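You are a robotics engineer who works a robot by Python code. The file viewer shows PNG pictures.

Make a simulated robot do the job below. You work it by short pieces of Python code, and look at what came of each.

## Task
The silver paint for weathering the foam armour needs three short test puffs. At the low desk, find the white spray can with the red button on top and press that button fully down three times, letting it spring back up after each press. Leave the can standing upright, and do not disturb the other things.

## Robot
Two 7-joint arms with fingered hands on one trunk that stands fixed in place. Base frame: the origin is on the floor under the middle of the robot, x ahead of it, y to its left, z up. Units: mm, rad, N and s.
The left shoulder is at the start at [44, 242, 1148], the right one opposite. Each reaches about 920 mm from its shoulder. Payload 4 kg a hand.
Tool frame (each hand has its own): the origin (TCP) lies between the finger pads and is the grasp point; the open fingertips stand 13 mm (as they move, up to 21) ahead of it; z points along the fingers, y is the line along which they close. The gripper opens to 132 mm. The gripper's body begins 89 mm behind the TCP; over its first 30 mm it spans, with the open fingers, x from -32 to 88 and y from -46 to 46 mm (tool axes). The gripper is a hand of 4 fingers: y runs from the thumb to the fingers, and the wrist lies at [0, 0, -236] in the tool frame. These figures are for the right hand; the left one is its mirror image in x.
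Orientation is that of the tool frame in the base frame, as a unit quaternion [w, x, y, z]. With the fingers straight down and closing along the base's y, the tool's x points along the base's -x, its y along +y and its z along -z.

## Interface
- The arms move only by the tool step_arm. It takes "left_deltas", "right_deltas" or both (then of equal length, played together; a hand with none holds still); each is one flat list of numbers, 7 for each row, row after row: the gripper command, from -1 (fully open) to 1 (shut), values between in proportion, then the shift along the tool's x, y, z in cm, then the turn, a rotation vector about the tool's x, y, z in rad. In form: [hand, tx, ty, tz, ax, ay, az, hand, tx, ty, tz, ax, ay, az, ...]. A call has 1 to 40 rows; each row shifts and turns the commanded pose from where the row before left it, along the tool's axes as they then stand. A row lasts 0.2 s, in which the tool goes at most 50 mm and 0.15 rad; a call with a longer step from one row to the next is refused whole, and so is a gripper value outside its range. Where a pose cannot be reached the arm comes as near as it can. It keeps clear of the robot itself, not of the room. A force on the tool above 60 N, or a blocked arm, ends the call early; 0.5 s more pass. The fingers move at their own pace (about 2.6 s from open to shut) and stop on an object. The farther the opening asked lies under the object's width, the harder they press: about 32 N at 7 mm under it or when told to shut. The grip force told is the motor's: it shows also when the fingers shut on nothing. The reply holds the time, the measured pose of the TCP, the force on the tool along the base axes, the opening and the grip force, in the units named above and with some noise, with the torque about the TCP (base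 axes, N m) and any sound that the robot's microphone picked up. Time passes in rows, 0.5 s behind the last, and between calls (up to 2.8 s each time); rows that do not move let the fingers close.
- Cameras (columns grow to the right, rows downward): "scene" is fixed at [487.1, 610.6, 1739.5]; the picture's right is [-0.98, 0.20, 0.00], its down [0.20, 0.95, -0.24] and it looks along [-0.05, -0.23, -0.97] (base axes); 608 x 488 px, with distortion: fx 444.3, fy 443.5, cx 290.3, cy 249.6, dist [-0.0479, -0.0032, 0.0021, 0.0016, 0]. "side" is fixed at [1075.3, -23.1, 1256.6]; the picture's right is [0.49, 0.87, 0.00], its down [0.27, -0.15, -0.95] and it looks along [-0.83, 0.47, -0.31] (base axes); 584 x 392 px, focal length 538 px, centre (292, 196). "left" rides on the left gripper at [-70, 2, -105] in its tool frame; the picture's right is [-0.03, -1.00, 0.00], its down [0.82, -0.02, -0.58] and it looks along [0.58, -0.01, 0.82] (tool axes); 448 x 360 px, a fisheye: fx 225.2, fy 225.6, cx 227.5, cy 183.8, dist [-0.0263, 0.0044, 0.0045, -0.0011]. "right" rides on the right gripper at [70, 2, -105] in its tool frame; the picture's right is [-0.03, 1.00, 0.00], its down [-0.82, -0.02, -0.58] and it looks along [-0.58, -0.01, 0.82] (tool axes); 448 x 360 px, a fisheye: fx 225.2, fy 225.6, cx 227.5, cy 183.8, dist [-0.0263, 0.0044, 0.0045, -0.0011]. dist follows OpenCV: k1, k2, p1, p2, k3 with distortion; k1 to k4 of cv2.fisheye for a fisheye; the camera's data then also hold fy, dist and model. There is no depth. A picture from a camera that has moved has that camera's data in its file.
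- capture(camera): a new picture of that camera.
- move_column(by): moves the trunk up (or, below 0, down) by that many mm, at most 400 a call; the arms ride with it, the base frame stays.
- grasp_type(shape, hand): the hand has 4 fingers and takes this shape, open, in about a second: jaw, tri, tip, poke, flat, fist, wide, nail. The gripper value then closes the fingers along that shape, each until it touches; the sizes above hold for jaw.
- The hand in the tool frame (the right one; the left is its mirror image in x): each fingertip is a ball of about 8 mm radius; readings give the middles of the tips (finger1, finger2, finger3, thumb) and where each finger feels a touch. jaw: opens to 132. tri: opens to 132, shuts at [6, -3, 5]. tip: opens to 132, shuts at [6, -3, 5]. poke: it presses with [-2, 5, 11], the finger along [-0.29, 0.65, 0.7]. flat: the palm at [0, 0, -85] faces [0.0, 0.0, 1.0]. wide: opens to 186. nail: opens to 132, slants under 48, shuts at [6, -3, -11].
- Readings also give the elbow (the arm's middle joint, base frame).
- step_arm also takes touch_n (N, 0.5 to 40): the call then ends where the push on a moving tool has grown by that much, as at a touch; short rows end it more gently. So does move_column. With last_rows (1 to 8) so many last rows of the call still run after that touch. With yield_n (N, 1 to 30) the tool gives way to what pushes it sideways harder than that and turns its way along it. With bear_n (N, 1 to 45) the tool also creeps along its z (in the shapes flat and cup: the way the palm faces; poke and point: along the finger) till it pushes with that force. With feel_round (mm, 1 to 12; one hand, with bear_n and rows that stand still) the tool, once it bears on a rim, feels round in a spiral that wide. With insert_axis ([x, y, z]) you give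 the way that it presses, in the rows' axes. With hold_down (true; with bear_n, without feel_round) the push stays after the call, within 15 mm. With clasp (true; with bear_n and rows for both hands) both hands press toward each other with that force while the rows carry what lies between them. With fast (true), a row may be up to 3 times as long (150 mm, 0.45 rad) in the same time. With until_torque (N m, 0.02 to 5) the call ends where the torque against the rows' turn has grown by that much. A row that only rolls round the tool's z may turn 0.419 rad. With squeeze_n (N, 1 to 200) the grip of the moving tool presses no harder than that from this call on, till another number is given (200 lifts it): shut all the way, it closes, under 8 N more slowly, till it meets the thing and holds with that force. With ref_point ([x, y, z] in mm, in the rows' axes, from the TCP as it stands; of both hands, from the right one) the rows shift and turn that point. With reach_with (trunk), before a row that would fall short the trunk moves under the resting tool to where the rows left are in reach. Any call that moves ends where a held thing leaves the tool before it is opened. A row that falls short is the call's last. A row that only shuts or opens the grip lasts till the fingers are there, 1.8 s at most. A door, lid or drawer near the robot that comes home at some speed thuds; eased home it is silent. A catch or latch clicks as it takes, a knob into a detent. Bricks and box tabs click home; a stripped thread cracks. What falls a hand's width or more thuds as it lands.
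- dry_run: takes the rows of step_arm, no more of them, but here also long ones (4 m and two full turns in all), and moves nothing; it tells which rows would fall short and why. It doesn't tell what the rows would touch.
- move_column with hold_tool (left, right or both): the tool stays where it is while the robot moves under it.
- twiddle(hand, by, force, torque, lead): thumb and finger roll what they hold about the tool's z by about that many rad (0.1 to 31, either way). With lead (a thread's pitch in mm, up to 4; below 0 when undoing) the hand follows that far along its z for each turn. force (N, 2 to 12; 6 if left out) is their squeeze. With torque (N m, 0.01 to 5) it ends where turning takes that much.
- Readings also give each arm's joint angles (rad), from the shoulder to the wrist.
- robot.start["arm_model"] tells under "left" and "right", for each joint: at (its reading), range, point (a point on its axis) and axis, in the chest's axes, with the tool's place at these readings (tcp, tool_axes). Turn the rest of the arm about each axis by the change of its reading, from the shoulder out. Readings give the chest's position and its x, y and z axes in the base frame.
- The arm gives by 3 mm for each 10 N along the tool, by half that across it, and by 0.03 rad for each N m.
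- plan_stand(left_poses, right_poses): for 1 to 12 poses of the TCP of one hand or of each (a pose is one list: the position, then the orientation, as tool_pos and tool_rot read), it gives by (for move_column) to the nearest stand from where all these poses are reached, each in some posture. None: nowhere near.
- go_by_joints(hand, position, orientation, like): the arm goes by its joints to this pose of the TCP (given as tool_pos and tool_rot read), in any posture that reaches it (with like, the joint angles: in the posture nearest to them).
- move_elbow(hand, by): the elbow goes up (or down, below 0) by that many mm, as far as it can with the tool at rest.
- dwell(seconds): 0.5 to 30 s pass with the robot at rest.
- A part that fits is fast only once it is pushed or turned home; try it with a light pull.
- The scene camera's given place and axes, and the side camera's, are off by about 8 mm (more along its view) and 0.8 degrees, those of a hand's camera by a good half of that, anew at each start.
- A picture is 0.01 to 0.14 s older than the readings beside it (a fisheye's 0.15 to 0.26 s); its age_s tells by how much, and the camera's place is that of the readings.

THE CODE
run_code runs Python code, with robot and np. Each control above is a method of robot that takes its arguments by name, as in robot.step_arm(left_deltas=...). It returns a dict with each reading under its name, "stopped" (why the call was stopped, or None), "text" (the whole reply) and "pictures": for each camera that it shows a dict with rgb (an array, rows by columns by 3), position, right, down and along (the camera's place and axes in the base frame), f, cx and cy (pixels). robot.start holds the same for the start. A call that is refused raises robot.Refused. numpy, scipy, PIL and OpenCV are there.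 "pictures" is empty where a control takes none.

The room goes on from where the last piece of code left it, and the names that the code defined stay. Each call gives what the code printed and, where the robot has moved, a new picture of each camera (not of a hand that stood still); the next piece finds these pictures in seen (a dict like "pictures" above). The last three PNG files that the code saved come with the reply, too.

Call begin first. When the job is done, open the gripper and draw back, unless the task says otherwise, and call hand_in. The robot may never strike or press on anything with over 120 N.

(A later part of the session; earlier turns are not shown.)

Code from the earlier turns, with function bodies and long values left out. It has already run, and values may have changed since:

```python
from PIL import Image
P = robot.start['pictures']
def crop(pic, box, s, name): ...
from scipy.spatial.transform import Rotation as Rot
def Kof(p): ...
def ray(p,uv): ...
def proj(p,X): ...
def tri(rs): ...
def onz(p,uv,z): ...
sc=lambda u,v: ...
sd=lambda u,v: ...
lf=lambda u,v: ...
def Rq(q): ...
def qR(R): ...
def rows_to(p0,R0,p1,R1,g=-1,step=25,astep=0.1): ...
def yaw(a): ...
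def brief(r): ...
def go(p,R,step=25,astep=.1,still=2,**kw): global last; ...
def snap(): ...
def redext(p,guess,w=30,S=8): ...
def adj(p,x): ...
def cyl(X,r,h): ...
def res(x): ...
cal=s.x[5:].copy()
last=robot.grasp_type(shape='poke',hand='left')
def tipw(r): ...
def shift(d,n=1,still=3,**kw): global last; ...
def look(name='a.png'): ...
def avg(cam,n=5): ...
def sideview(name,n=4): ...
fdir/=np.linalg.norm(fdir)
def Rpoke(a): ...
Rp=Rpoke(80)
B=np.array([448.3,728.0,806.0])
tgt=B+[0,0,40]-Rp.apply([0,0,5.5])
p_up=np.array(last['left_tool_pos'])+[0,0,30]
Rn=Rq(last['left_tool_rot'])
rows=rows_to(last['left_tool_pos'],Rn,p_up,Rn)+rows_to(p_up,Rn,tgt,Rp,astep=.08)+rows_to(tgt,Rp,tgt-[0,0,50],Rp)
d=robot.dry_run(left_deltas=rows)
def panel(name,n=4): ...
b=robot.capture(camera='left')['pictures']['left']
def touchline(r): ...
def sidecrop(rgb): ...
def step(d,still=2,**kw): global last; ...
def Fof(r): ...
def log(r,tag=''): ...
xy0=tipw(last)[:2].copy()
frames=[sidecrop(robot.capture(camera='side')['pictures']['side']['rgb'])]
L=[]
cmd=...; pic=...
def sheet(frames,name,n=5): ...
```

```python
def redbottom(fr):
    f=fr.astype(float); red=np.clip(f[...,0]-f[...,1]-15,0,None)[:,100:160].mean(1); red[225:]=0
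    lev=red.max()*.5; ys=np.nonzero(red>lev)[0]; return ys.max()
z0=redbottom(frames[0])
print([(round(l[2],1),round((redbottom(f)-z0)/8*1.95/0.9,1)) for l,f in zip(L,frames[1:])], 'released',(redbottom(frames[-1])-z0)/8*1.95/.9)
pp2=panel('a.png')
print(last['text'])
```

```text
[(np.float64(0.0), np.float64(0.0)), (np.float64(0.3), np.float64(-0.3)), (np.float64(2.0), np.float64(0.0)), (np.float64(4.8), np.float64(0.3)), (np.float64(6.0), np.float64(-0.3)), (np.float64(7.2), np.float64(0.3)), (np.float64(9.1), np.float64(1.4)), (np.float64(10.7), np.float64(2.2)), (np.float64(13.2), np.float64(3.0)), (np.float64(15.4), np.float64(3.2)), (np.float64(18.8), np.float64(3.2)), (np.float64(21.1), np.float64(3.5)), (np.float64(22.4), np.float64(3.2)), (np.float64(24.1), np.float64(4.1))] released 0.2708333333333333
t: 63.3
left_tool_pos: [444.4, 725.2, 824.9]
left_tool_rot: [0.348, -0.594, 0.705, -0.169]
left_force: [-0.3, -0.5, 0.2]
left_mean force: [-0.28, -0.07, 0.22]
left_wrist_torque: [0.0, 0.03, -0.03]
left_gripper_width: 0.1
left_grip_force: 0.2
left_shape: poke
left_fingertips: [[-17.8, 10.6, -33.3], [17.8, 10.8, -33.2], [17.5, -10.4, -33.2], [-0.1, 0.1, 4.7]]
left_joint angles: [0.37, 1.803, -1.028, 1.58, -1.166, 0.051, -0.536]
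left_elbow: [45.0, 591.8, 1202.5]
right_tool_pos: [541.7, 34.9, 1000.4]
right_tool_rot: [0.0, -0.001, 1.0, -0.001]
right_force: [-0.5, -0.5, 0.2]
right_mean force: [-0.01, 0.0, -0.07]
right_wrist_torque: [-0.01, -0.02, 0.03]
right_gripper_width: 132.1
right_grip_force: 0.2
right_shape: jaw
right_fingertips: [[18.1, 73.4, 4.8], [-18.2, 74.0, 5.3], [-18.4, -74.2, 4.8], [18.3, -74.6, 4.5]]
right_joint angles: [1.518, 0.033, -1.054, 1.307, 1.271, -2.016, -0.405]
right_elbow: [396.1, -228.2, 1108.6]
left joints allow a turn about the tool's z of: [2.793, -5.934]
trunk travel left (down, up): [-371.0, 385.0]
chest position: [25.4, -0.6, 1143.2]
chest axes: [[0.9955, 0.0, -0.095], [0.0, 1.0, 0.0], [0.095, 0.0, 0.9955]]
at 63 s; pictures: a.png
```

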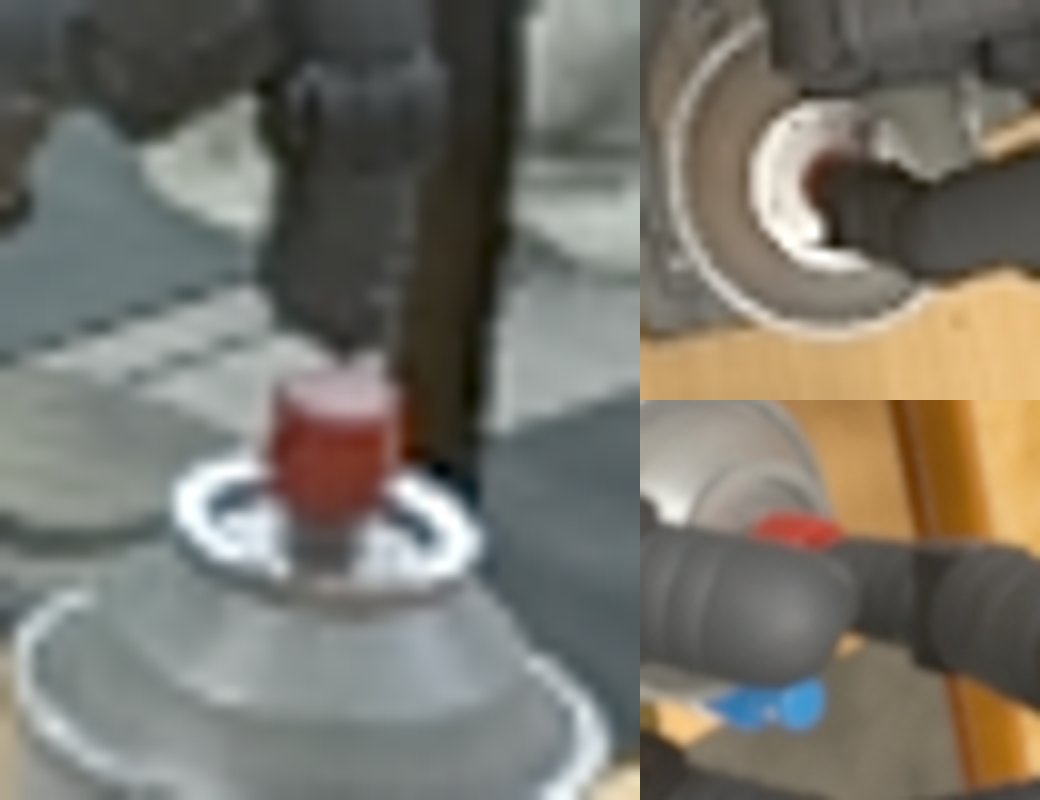

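```python
step([1.5,1.3,0],still=2); log(last,'centre')
def press(tag):
    global last
    fr=[sidecrop(robot.capture(camera='side')['pictures']['side']['rgb'])]
    Ri=Rq(last['left_tool_rot']).inv()
    rows=[]
    for dz in (-5,-4,-6,-6,-6): rows+=[-1,*map(float,Ri.apply([0,0,dz])/10),0,0,0]
    rows+=[-1,0,0,0,0,0,0]*2
    last=robot.step_arm(left_deltas=rows); log(last,tag+' down'); tot=27
    while Fof(last)[2]<19 and tot<33 and not last['stopped'] and np.hypot(*Fof(last)[:2])<4:
        step([0,0,-2]); tot+=2; log(last,tag+' more')
    fr.append(sidecrop(robot.capture(camera='side')['pictures']['side']['rgb']))
    rows=[-1,*map(float,Ri.apply([0,0,tot/3])/10),0,0,0]*3+[-1,0,0,0,0,0,0]*3
    last=robot.step_arm(left_deltas=rows); log(last,tag+' up')
    fr.append(sidecrop(robot.capture(camera='side')['pictures']['side']['rgb']))
    print([round((redbottom(f)-z0)/8*1.95/.9,1) for f in fr])
    return fr
fr2=press('2')
sheet(fr2,'a.png',3); pp3=panel('b.png')
```

```text
centre t 64.0 tcp [445.3, 728.2, 824.8] tip [448.5 729.1 821.5] [-0.1, 0.1, 4.7] F [ 0.27  0.01 -0.15] [] None
2 down t 65.9 tcp [445.9, 728.1, 811.4] tip [451.4 728.  808.7] [0.7, -2.1, 5.7] F [-3.26 -0.28 19.94] ['left_touch: [-, -, -, [1.2, 0.6, 10.4]]', 'heard: click'] None
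2 up t 67.3 tcp [446.3, 726.7, 824.4] tip [449.7 728.3 821.3] [-0.8, -0.1, 4.8] F [-0.12  0.01 -0.11] [] None
[np.float64(0.3), np.float64(3.5), np.float64(0.5)]
at 67 s; pictures: scene, side, a.png, b.png
```

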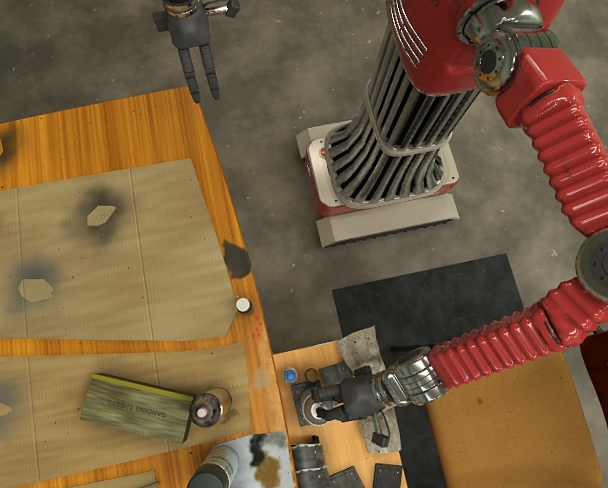

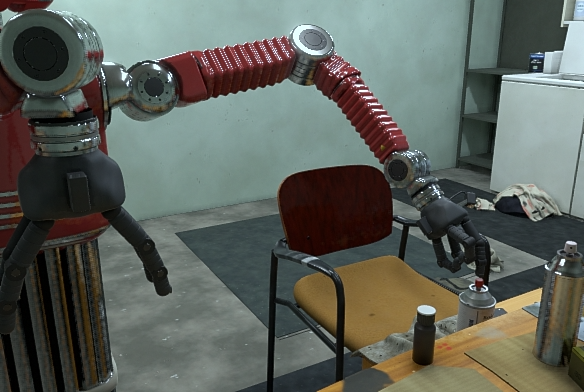

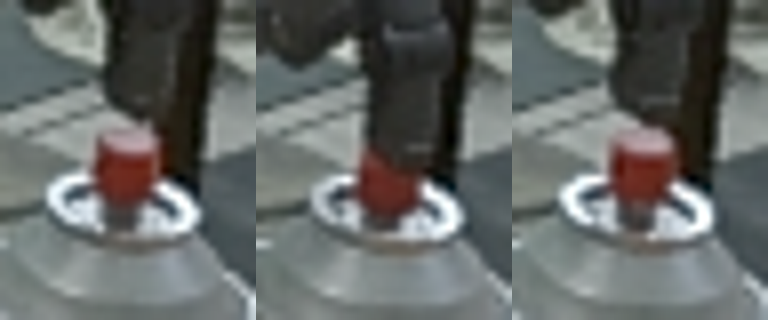

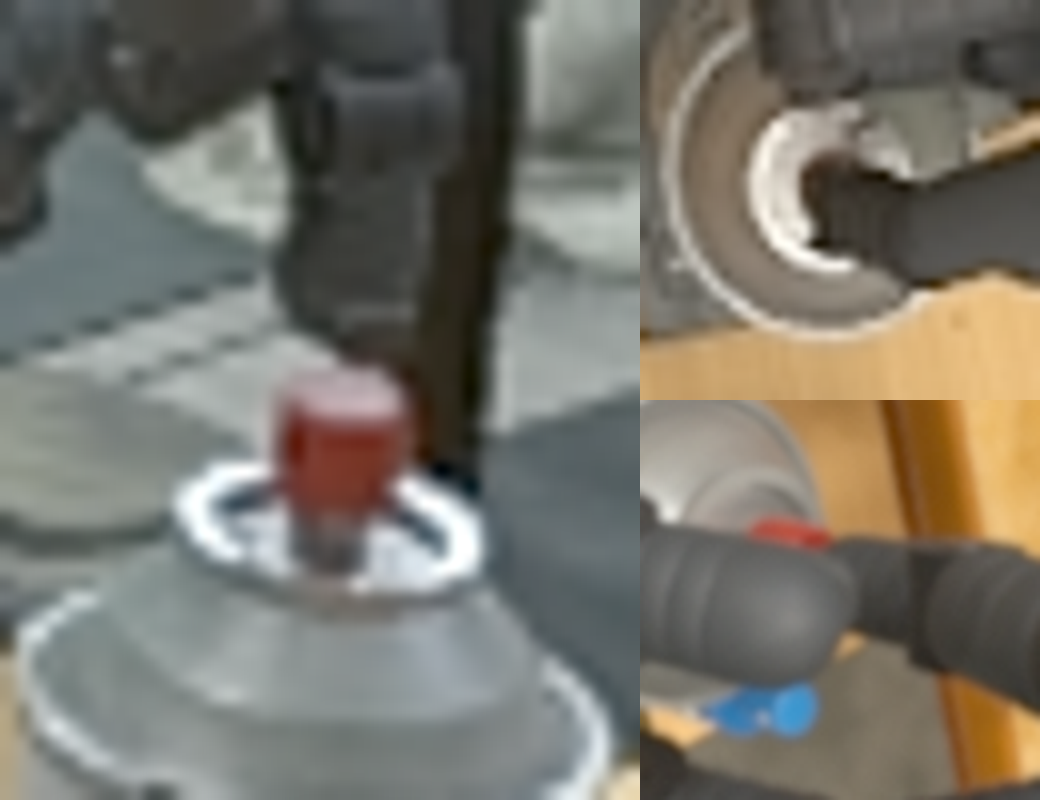

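```python
fr3=[sidecrop(robot.capture(camera='side')['pictures']['side']['rgb'])]
Ri=Rq(last['left_tool_rot']).inv()
rows=[]
for dx,dz in ((0,-5),(0,-4),(-.4,-6),(-.8,-6),(-.8,-6.5)): rows+=[-1,*map(float,Ri.apply([dx,0,dz])/10),0,0,0]
last=robot.step_arm(left_deltas=rows+[-1,0,0,0,0,0,0]*2); log(last,'3 down'); tot=27.5
while Fof(last)[2]<19 and tot<33 and not last['stopped'] and np.hypot(*Fof(last)[:2])<4:
    step([0,0,-2]); tot+=2; log(last,'3 more')
fr3.append(sidecrop(robot.capture(camera='side')['pictures']['side']['rgb']))
rows=[]
for dx,dz in ((1.2,tot/3),(.8,tot/3),(0,tot/3),(0,10)): rows+=[-1,*map(float,Ri.apply([dx,0,dz])/10),0,0,0]
last=robot.step_arm(left_deltas=rows+[-1,0,0,0,0,0,0]*3); log(last,'3 up')
fr3.append(sidecrop(robot.capture(camera='side')['pictures']['side']['rgb']))
print([round((redbottom(f)-z0)/8*1.95/.9,1) for f in fr3])
sheet(fr3,'a.png',3)
```

```text
3 down t 69.2 tcp [445.1, 726.7, 811.4] tip [450.8 727.2 809.8] [-0.2, -2.8, 5.2] F [-3.42 -0.44 21.81] ['left_touch: [-, -, -, [1.2, -0.5, 10.4]]', 'heard: click'] None
3 up t 70.7 tcp [445.5, 727.5, 835.7] tip [449.7 728.8 831.3] [-0.2, 0.2, 6.2] F [-0.34  0.17  0.46] [] None
[np.float64(0.5), np.float64(3.8), np.float64(0.8)]
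at 71 s; pictures: scene, left, side, a.png
```

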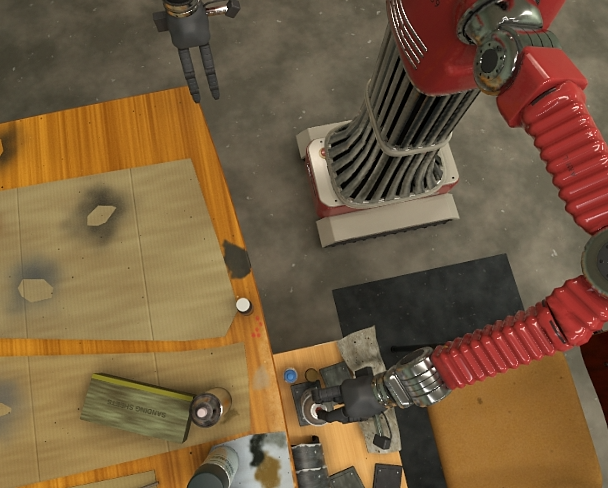

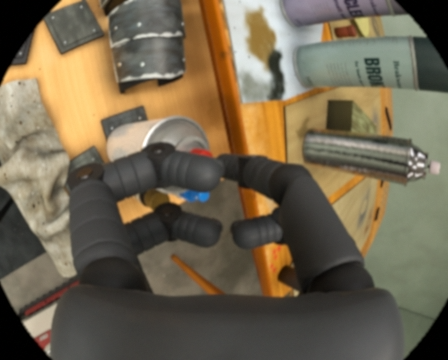

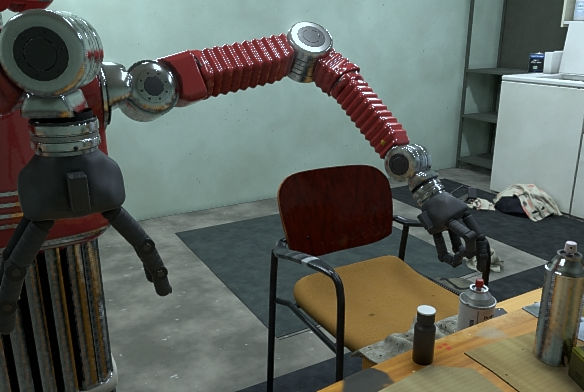

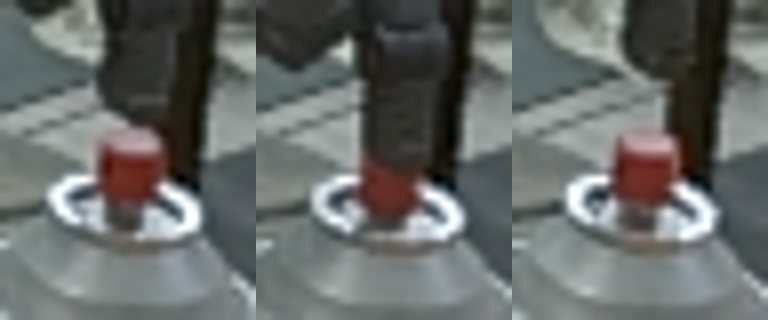

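```python
shift([0,0,150],n=6,still=0)
rows=rows_to(last['left_tool_pos'],Rq(last['left_tool_rot']),[340,480,1010],yaw(20),astep=.08)
d=robot.dry_run(left_deltas=rows); print(d['text'])
if 'every row is in reach' in d['text']:
    go([340,480,1010],yaw(20),astep=.08)
last=robot.grasp_type(shape='jaw',hand='left'); brief(last); print(last['left_gripper_width'])
robot.dwell(seconds=1.5)
s1=robot.capture(camera='scene')['pictures']['scene']; s2=robot.capture(camera='side')['pictures']['side']
def cr(p,box,k): 
    im=Image.fromarray(p['rgb']).crop(box); return np.array(im.resize((im.width*k,im.height*k),Image.BICUBIC))
Image.fromarray(np.hstack([cr(P['scene'],(180,290,420,488),3),cr(s1,(180,290,420,488),3)])).save('a.png')
Image.fromarray(np.hstack([cr(P['side'],(400,230,584,392),4),cr(s2,(400,230,584,392),4)])).save('b.png')
```

```text
t 72.5 stop None pos [443.8, 727.5, 985.1] rot [0.349, -0.593, 0.705, -0.169] F [0.6, -0.5, 0.5] T [0.0, 0.0, -0.01] tips [-0.2, 0.2, 6.2]
  tip [448.  728.8 980.7] meanF None
every row is in reach
left fingertips at the last pose, as now bent (base frame): [[356.0, 496.0, 1042.0], [322.0, 483.0, 1042.0], [329.0, 463.0, 1043.0], [342.0, 479.0, 1003.0]]
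t 76.5 stop None pos [342.5, 479.0, 1009.4] rot [-0.001, -0.174, 0.985, -0.002] F [0.1, 0.6, 0.5] T [0.02, -0.01, 0.0] tips [-0.2, 0.2, 6.2]
t 77.4 stop None pos [342.5, 479.1, 1009.4] rot [0.001, -0.174, 0.985, -0.003] F [0.3, -0.1, -0.3] T [-0.03, 0.0, 0.01] tips [-17.3, -71.9, 7.1]
131.2
at 79 s; pictures: scene, left, side, a.png, b.png
```

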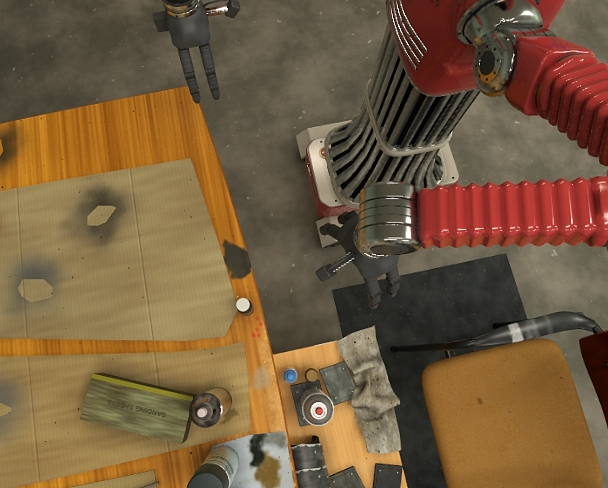

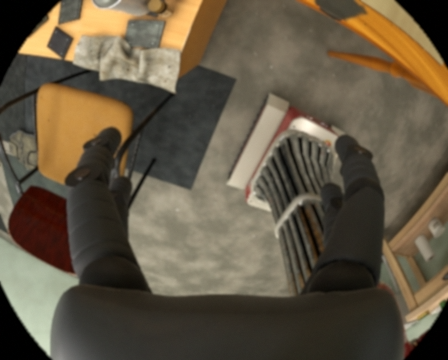

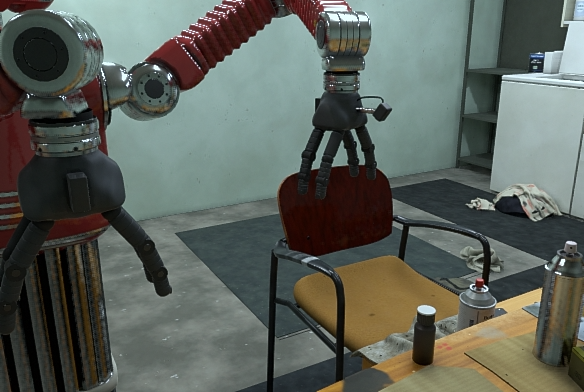

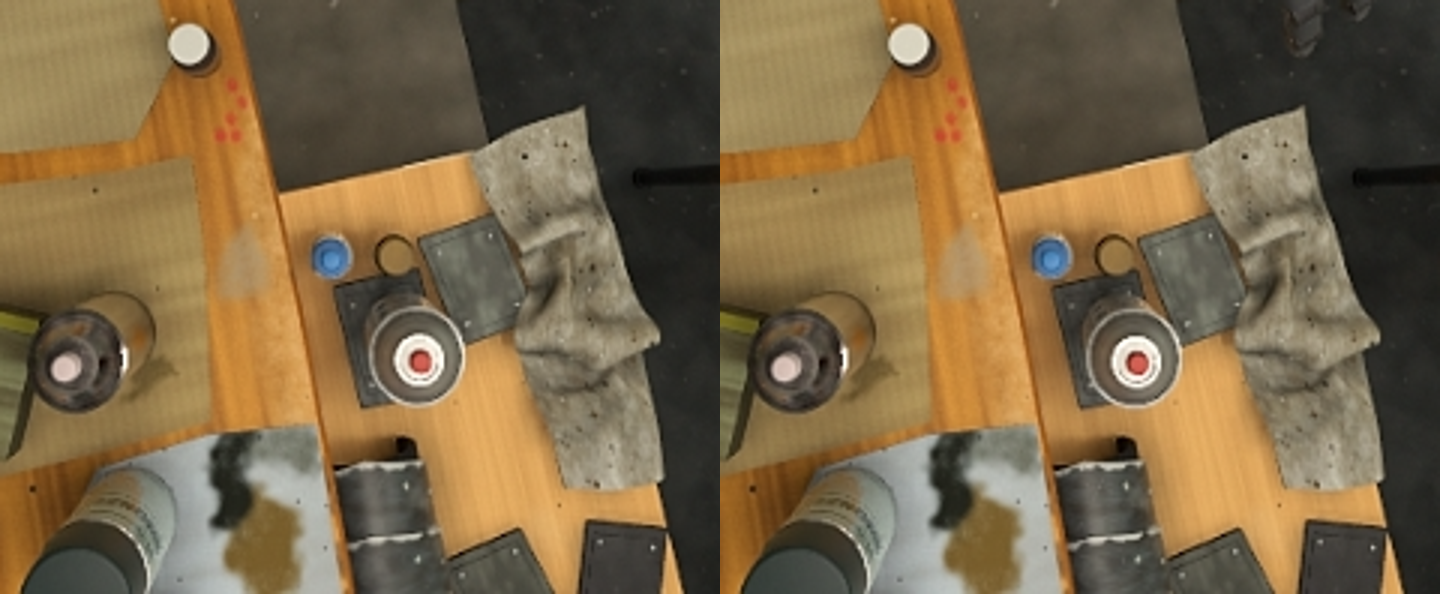

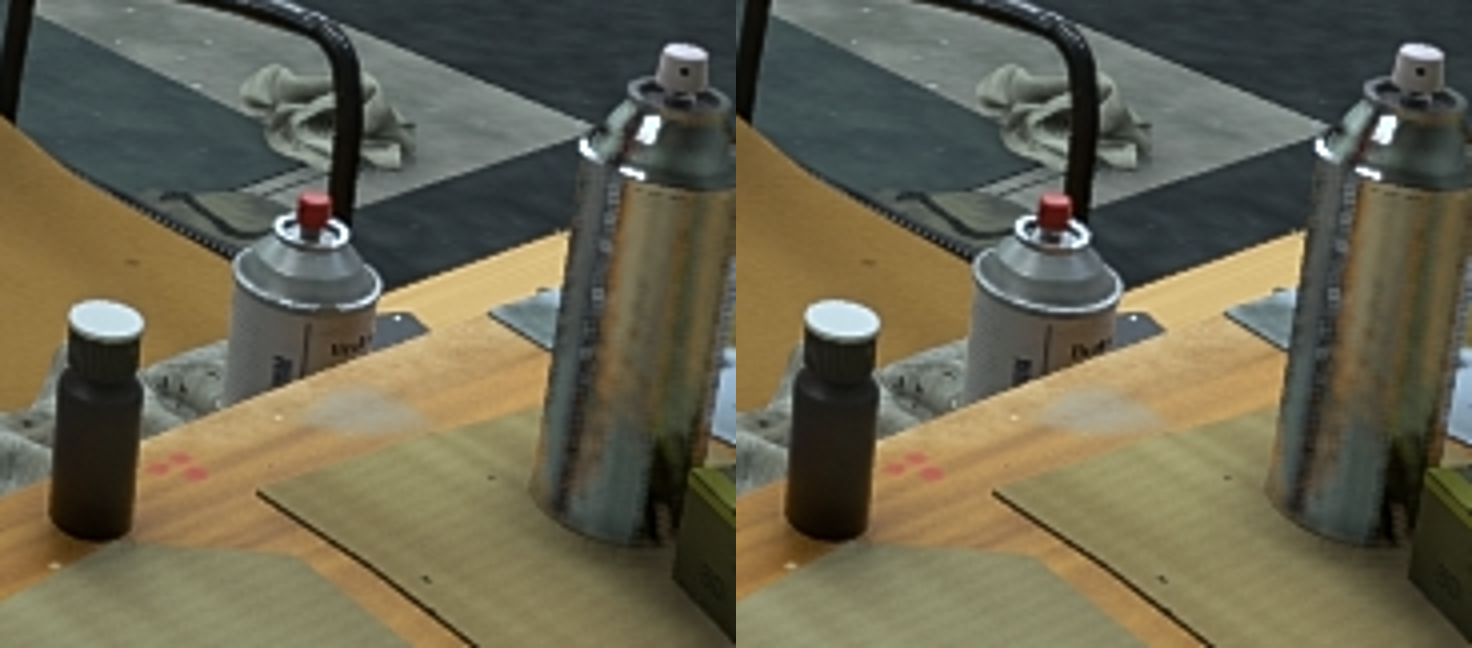

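Request:
hand_in()

```text
Handed in.
```

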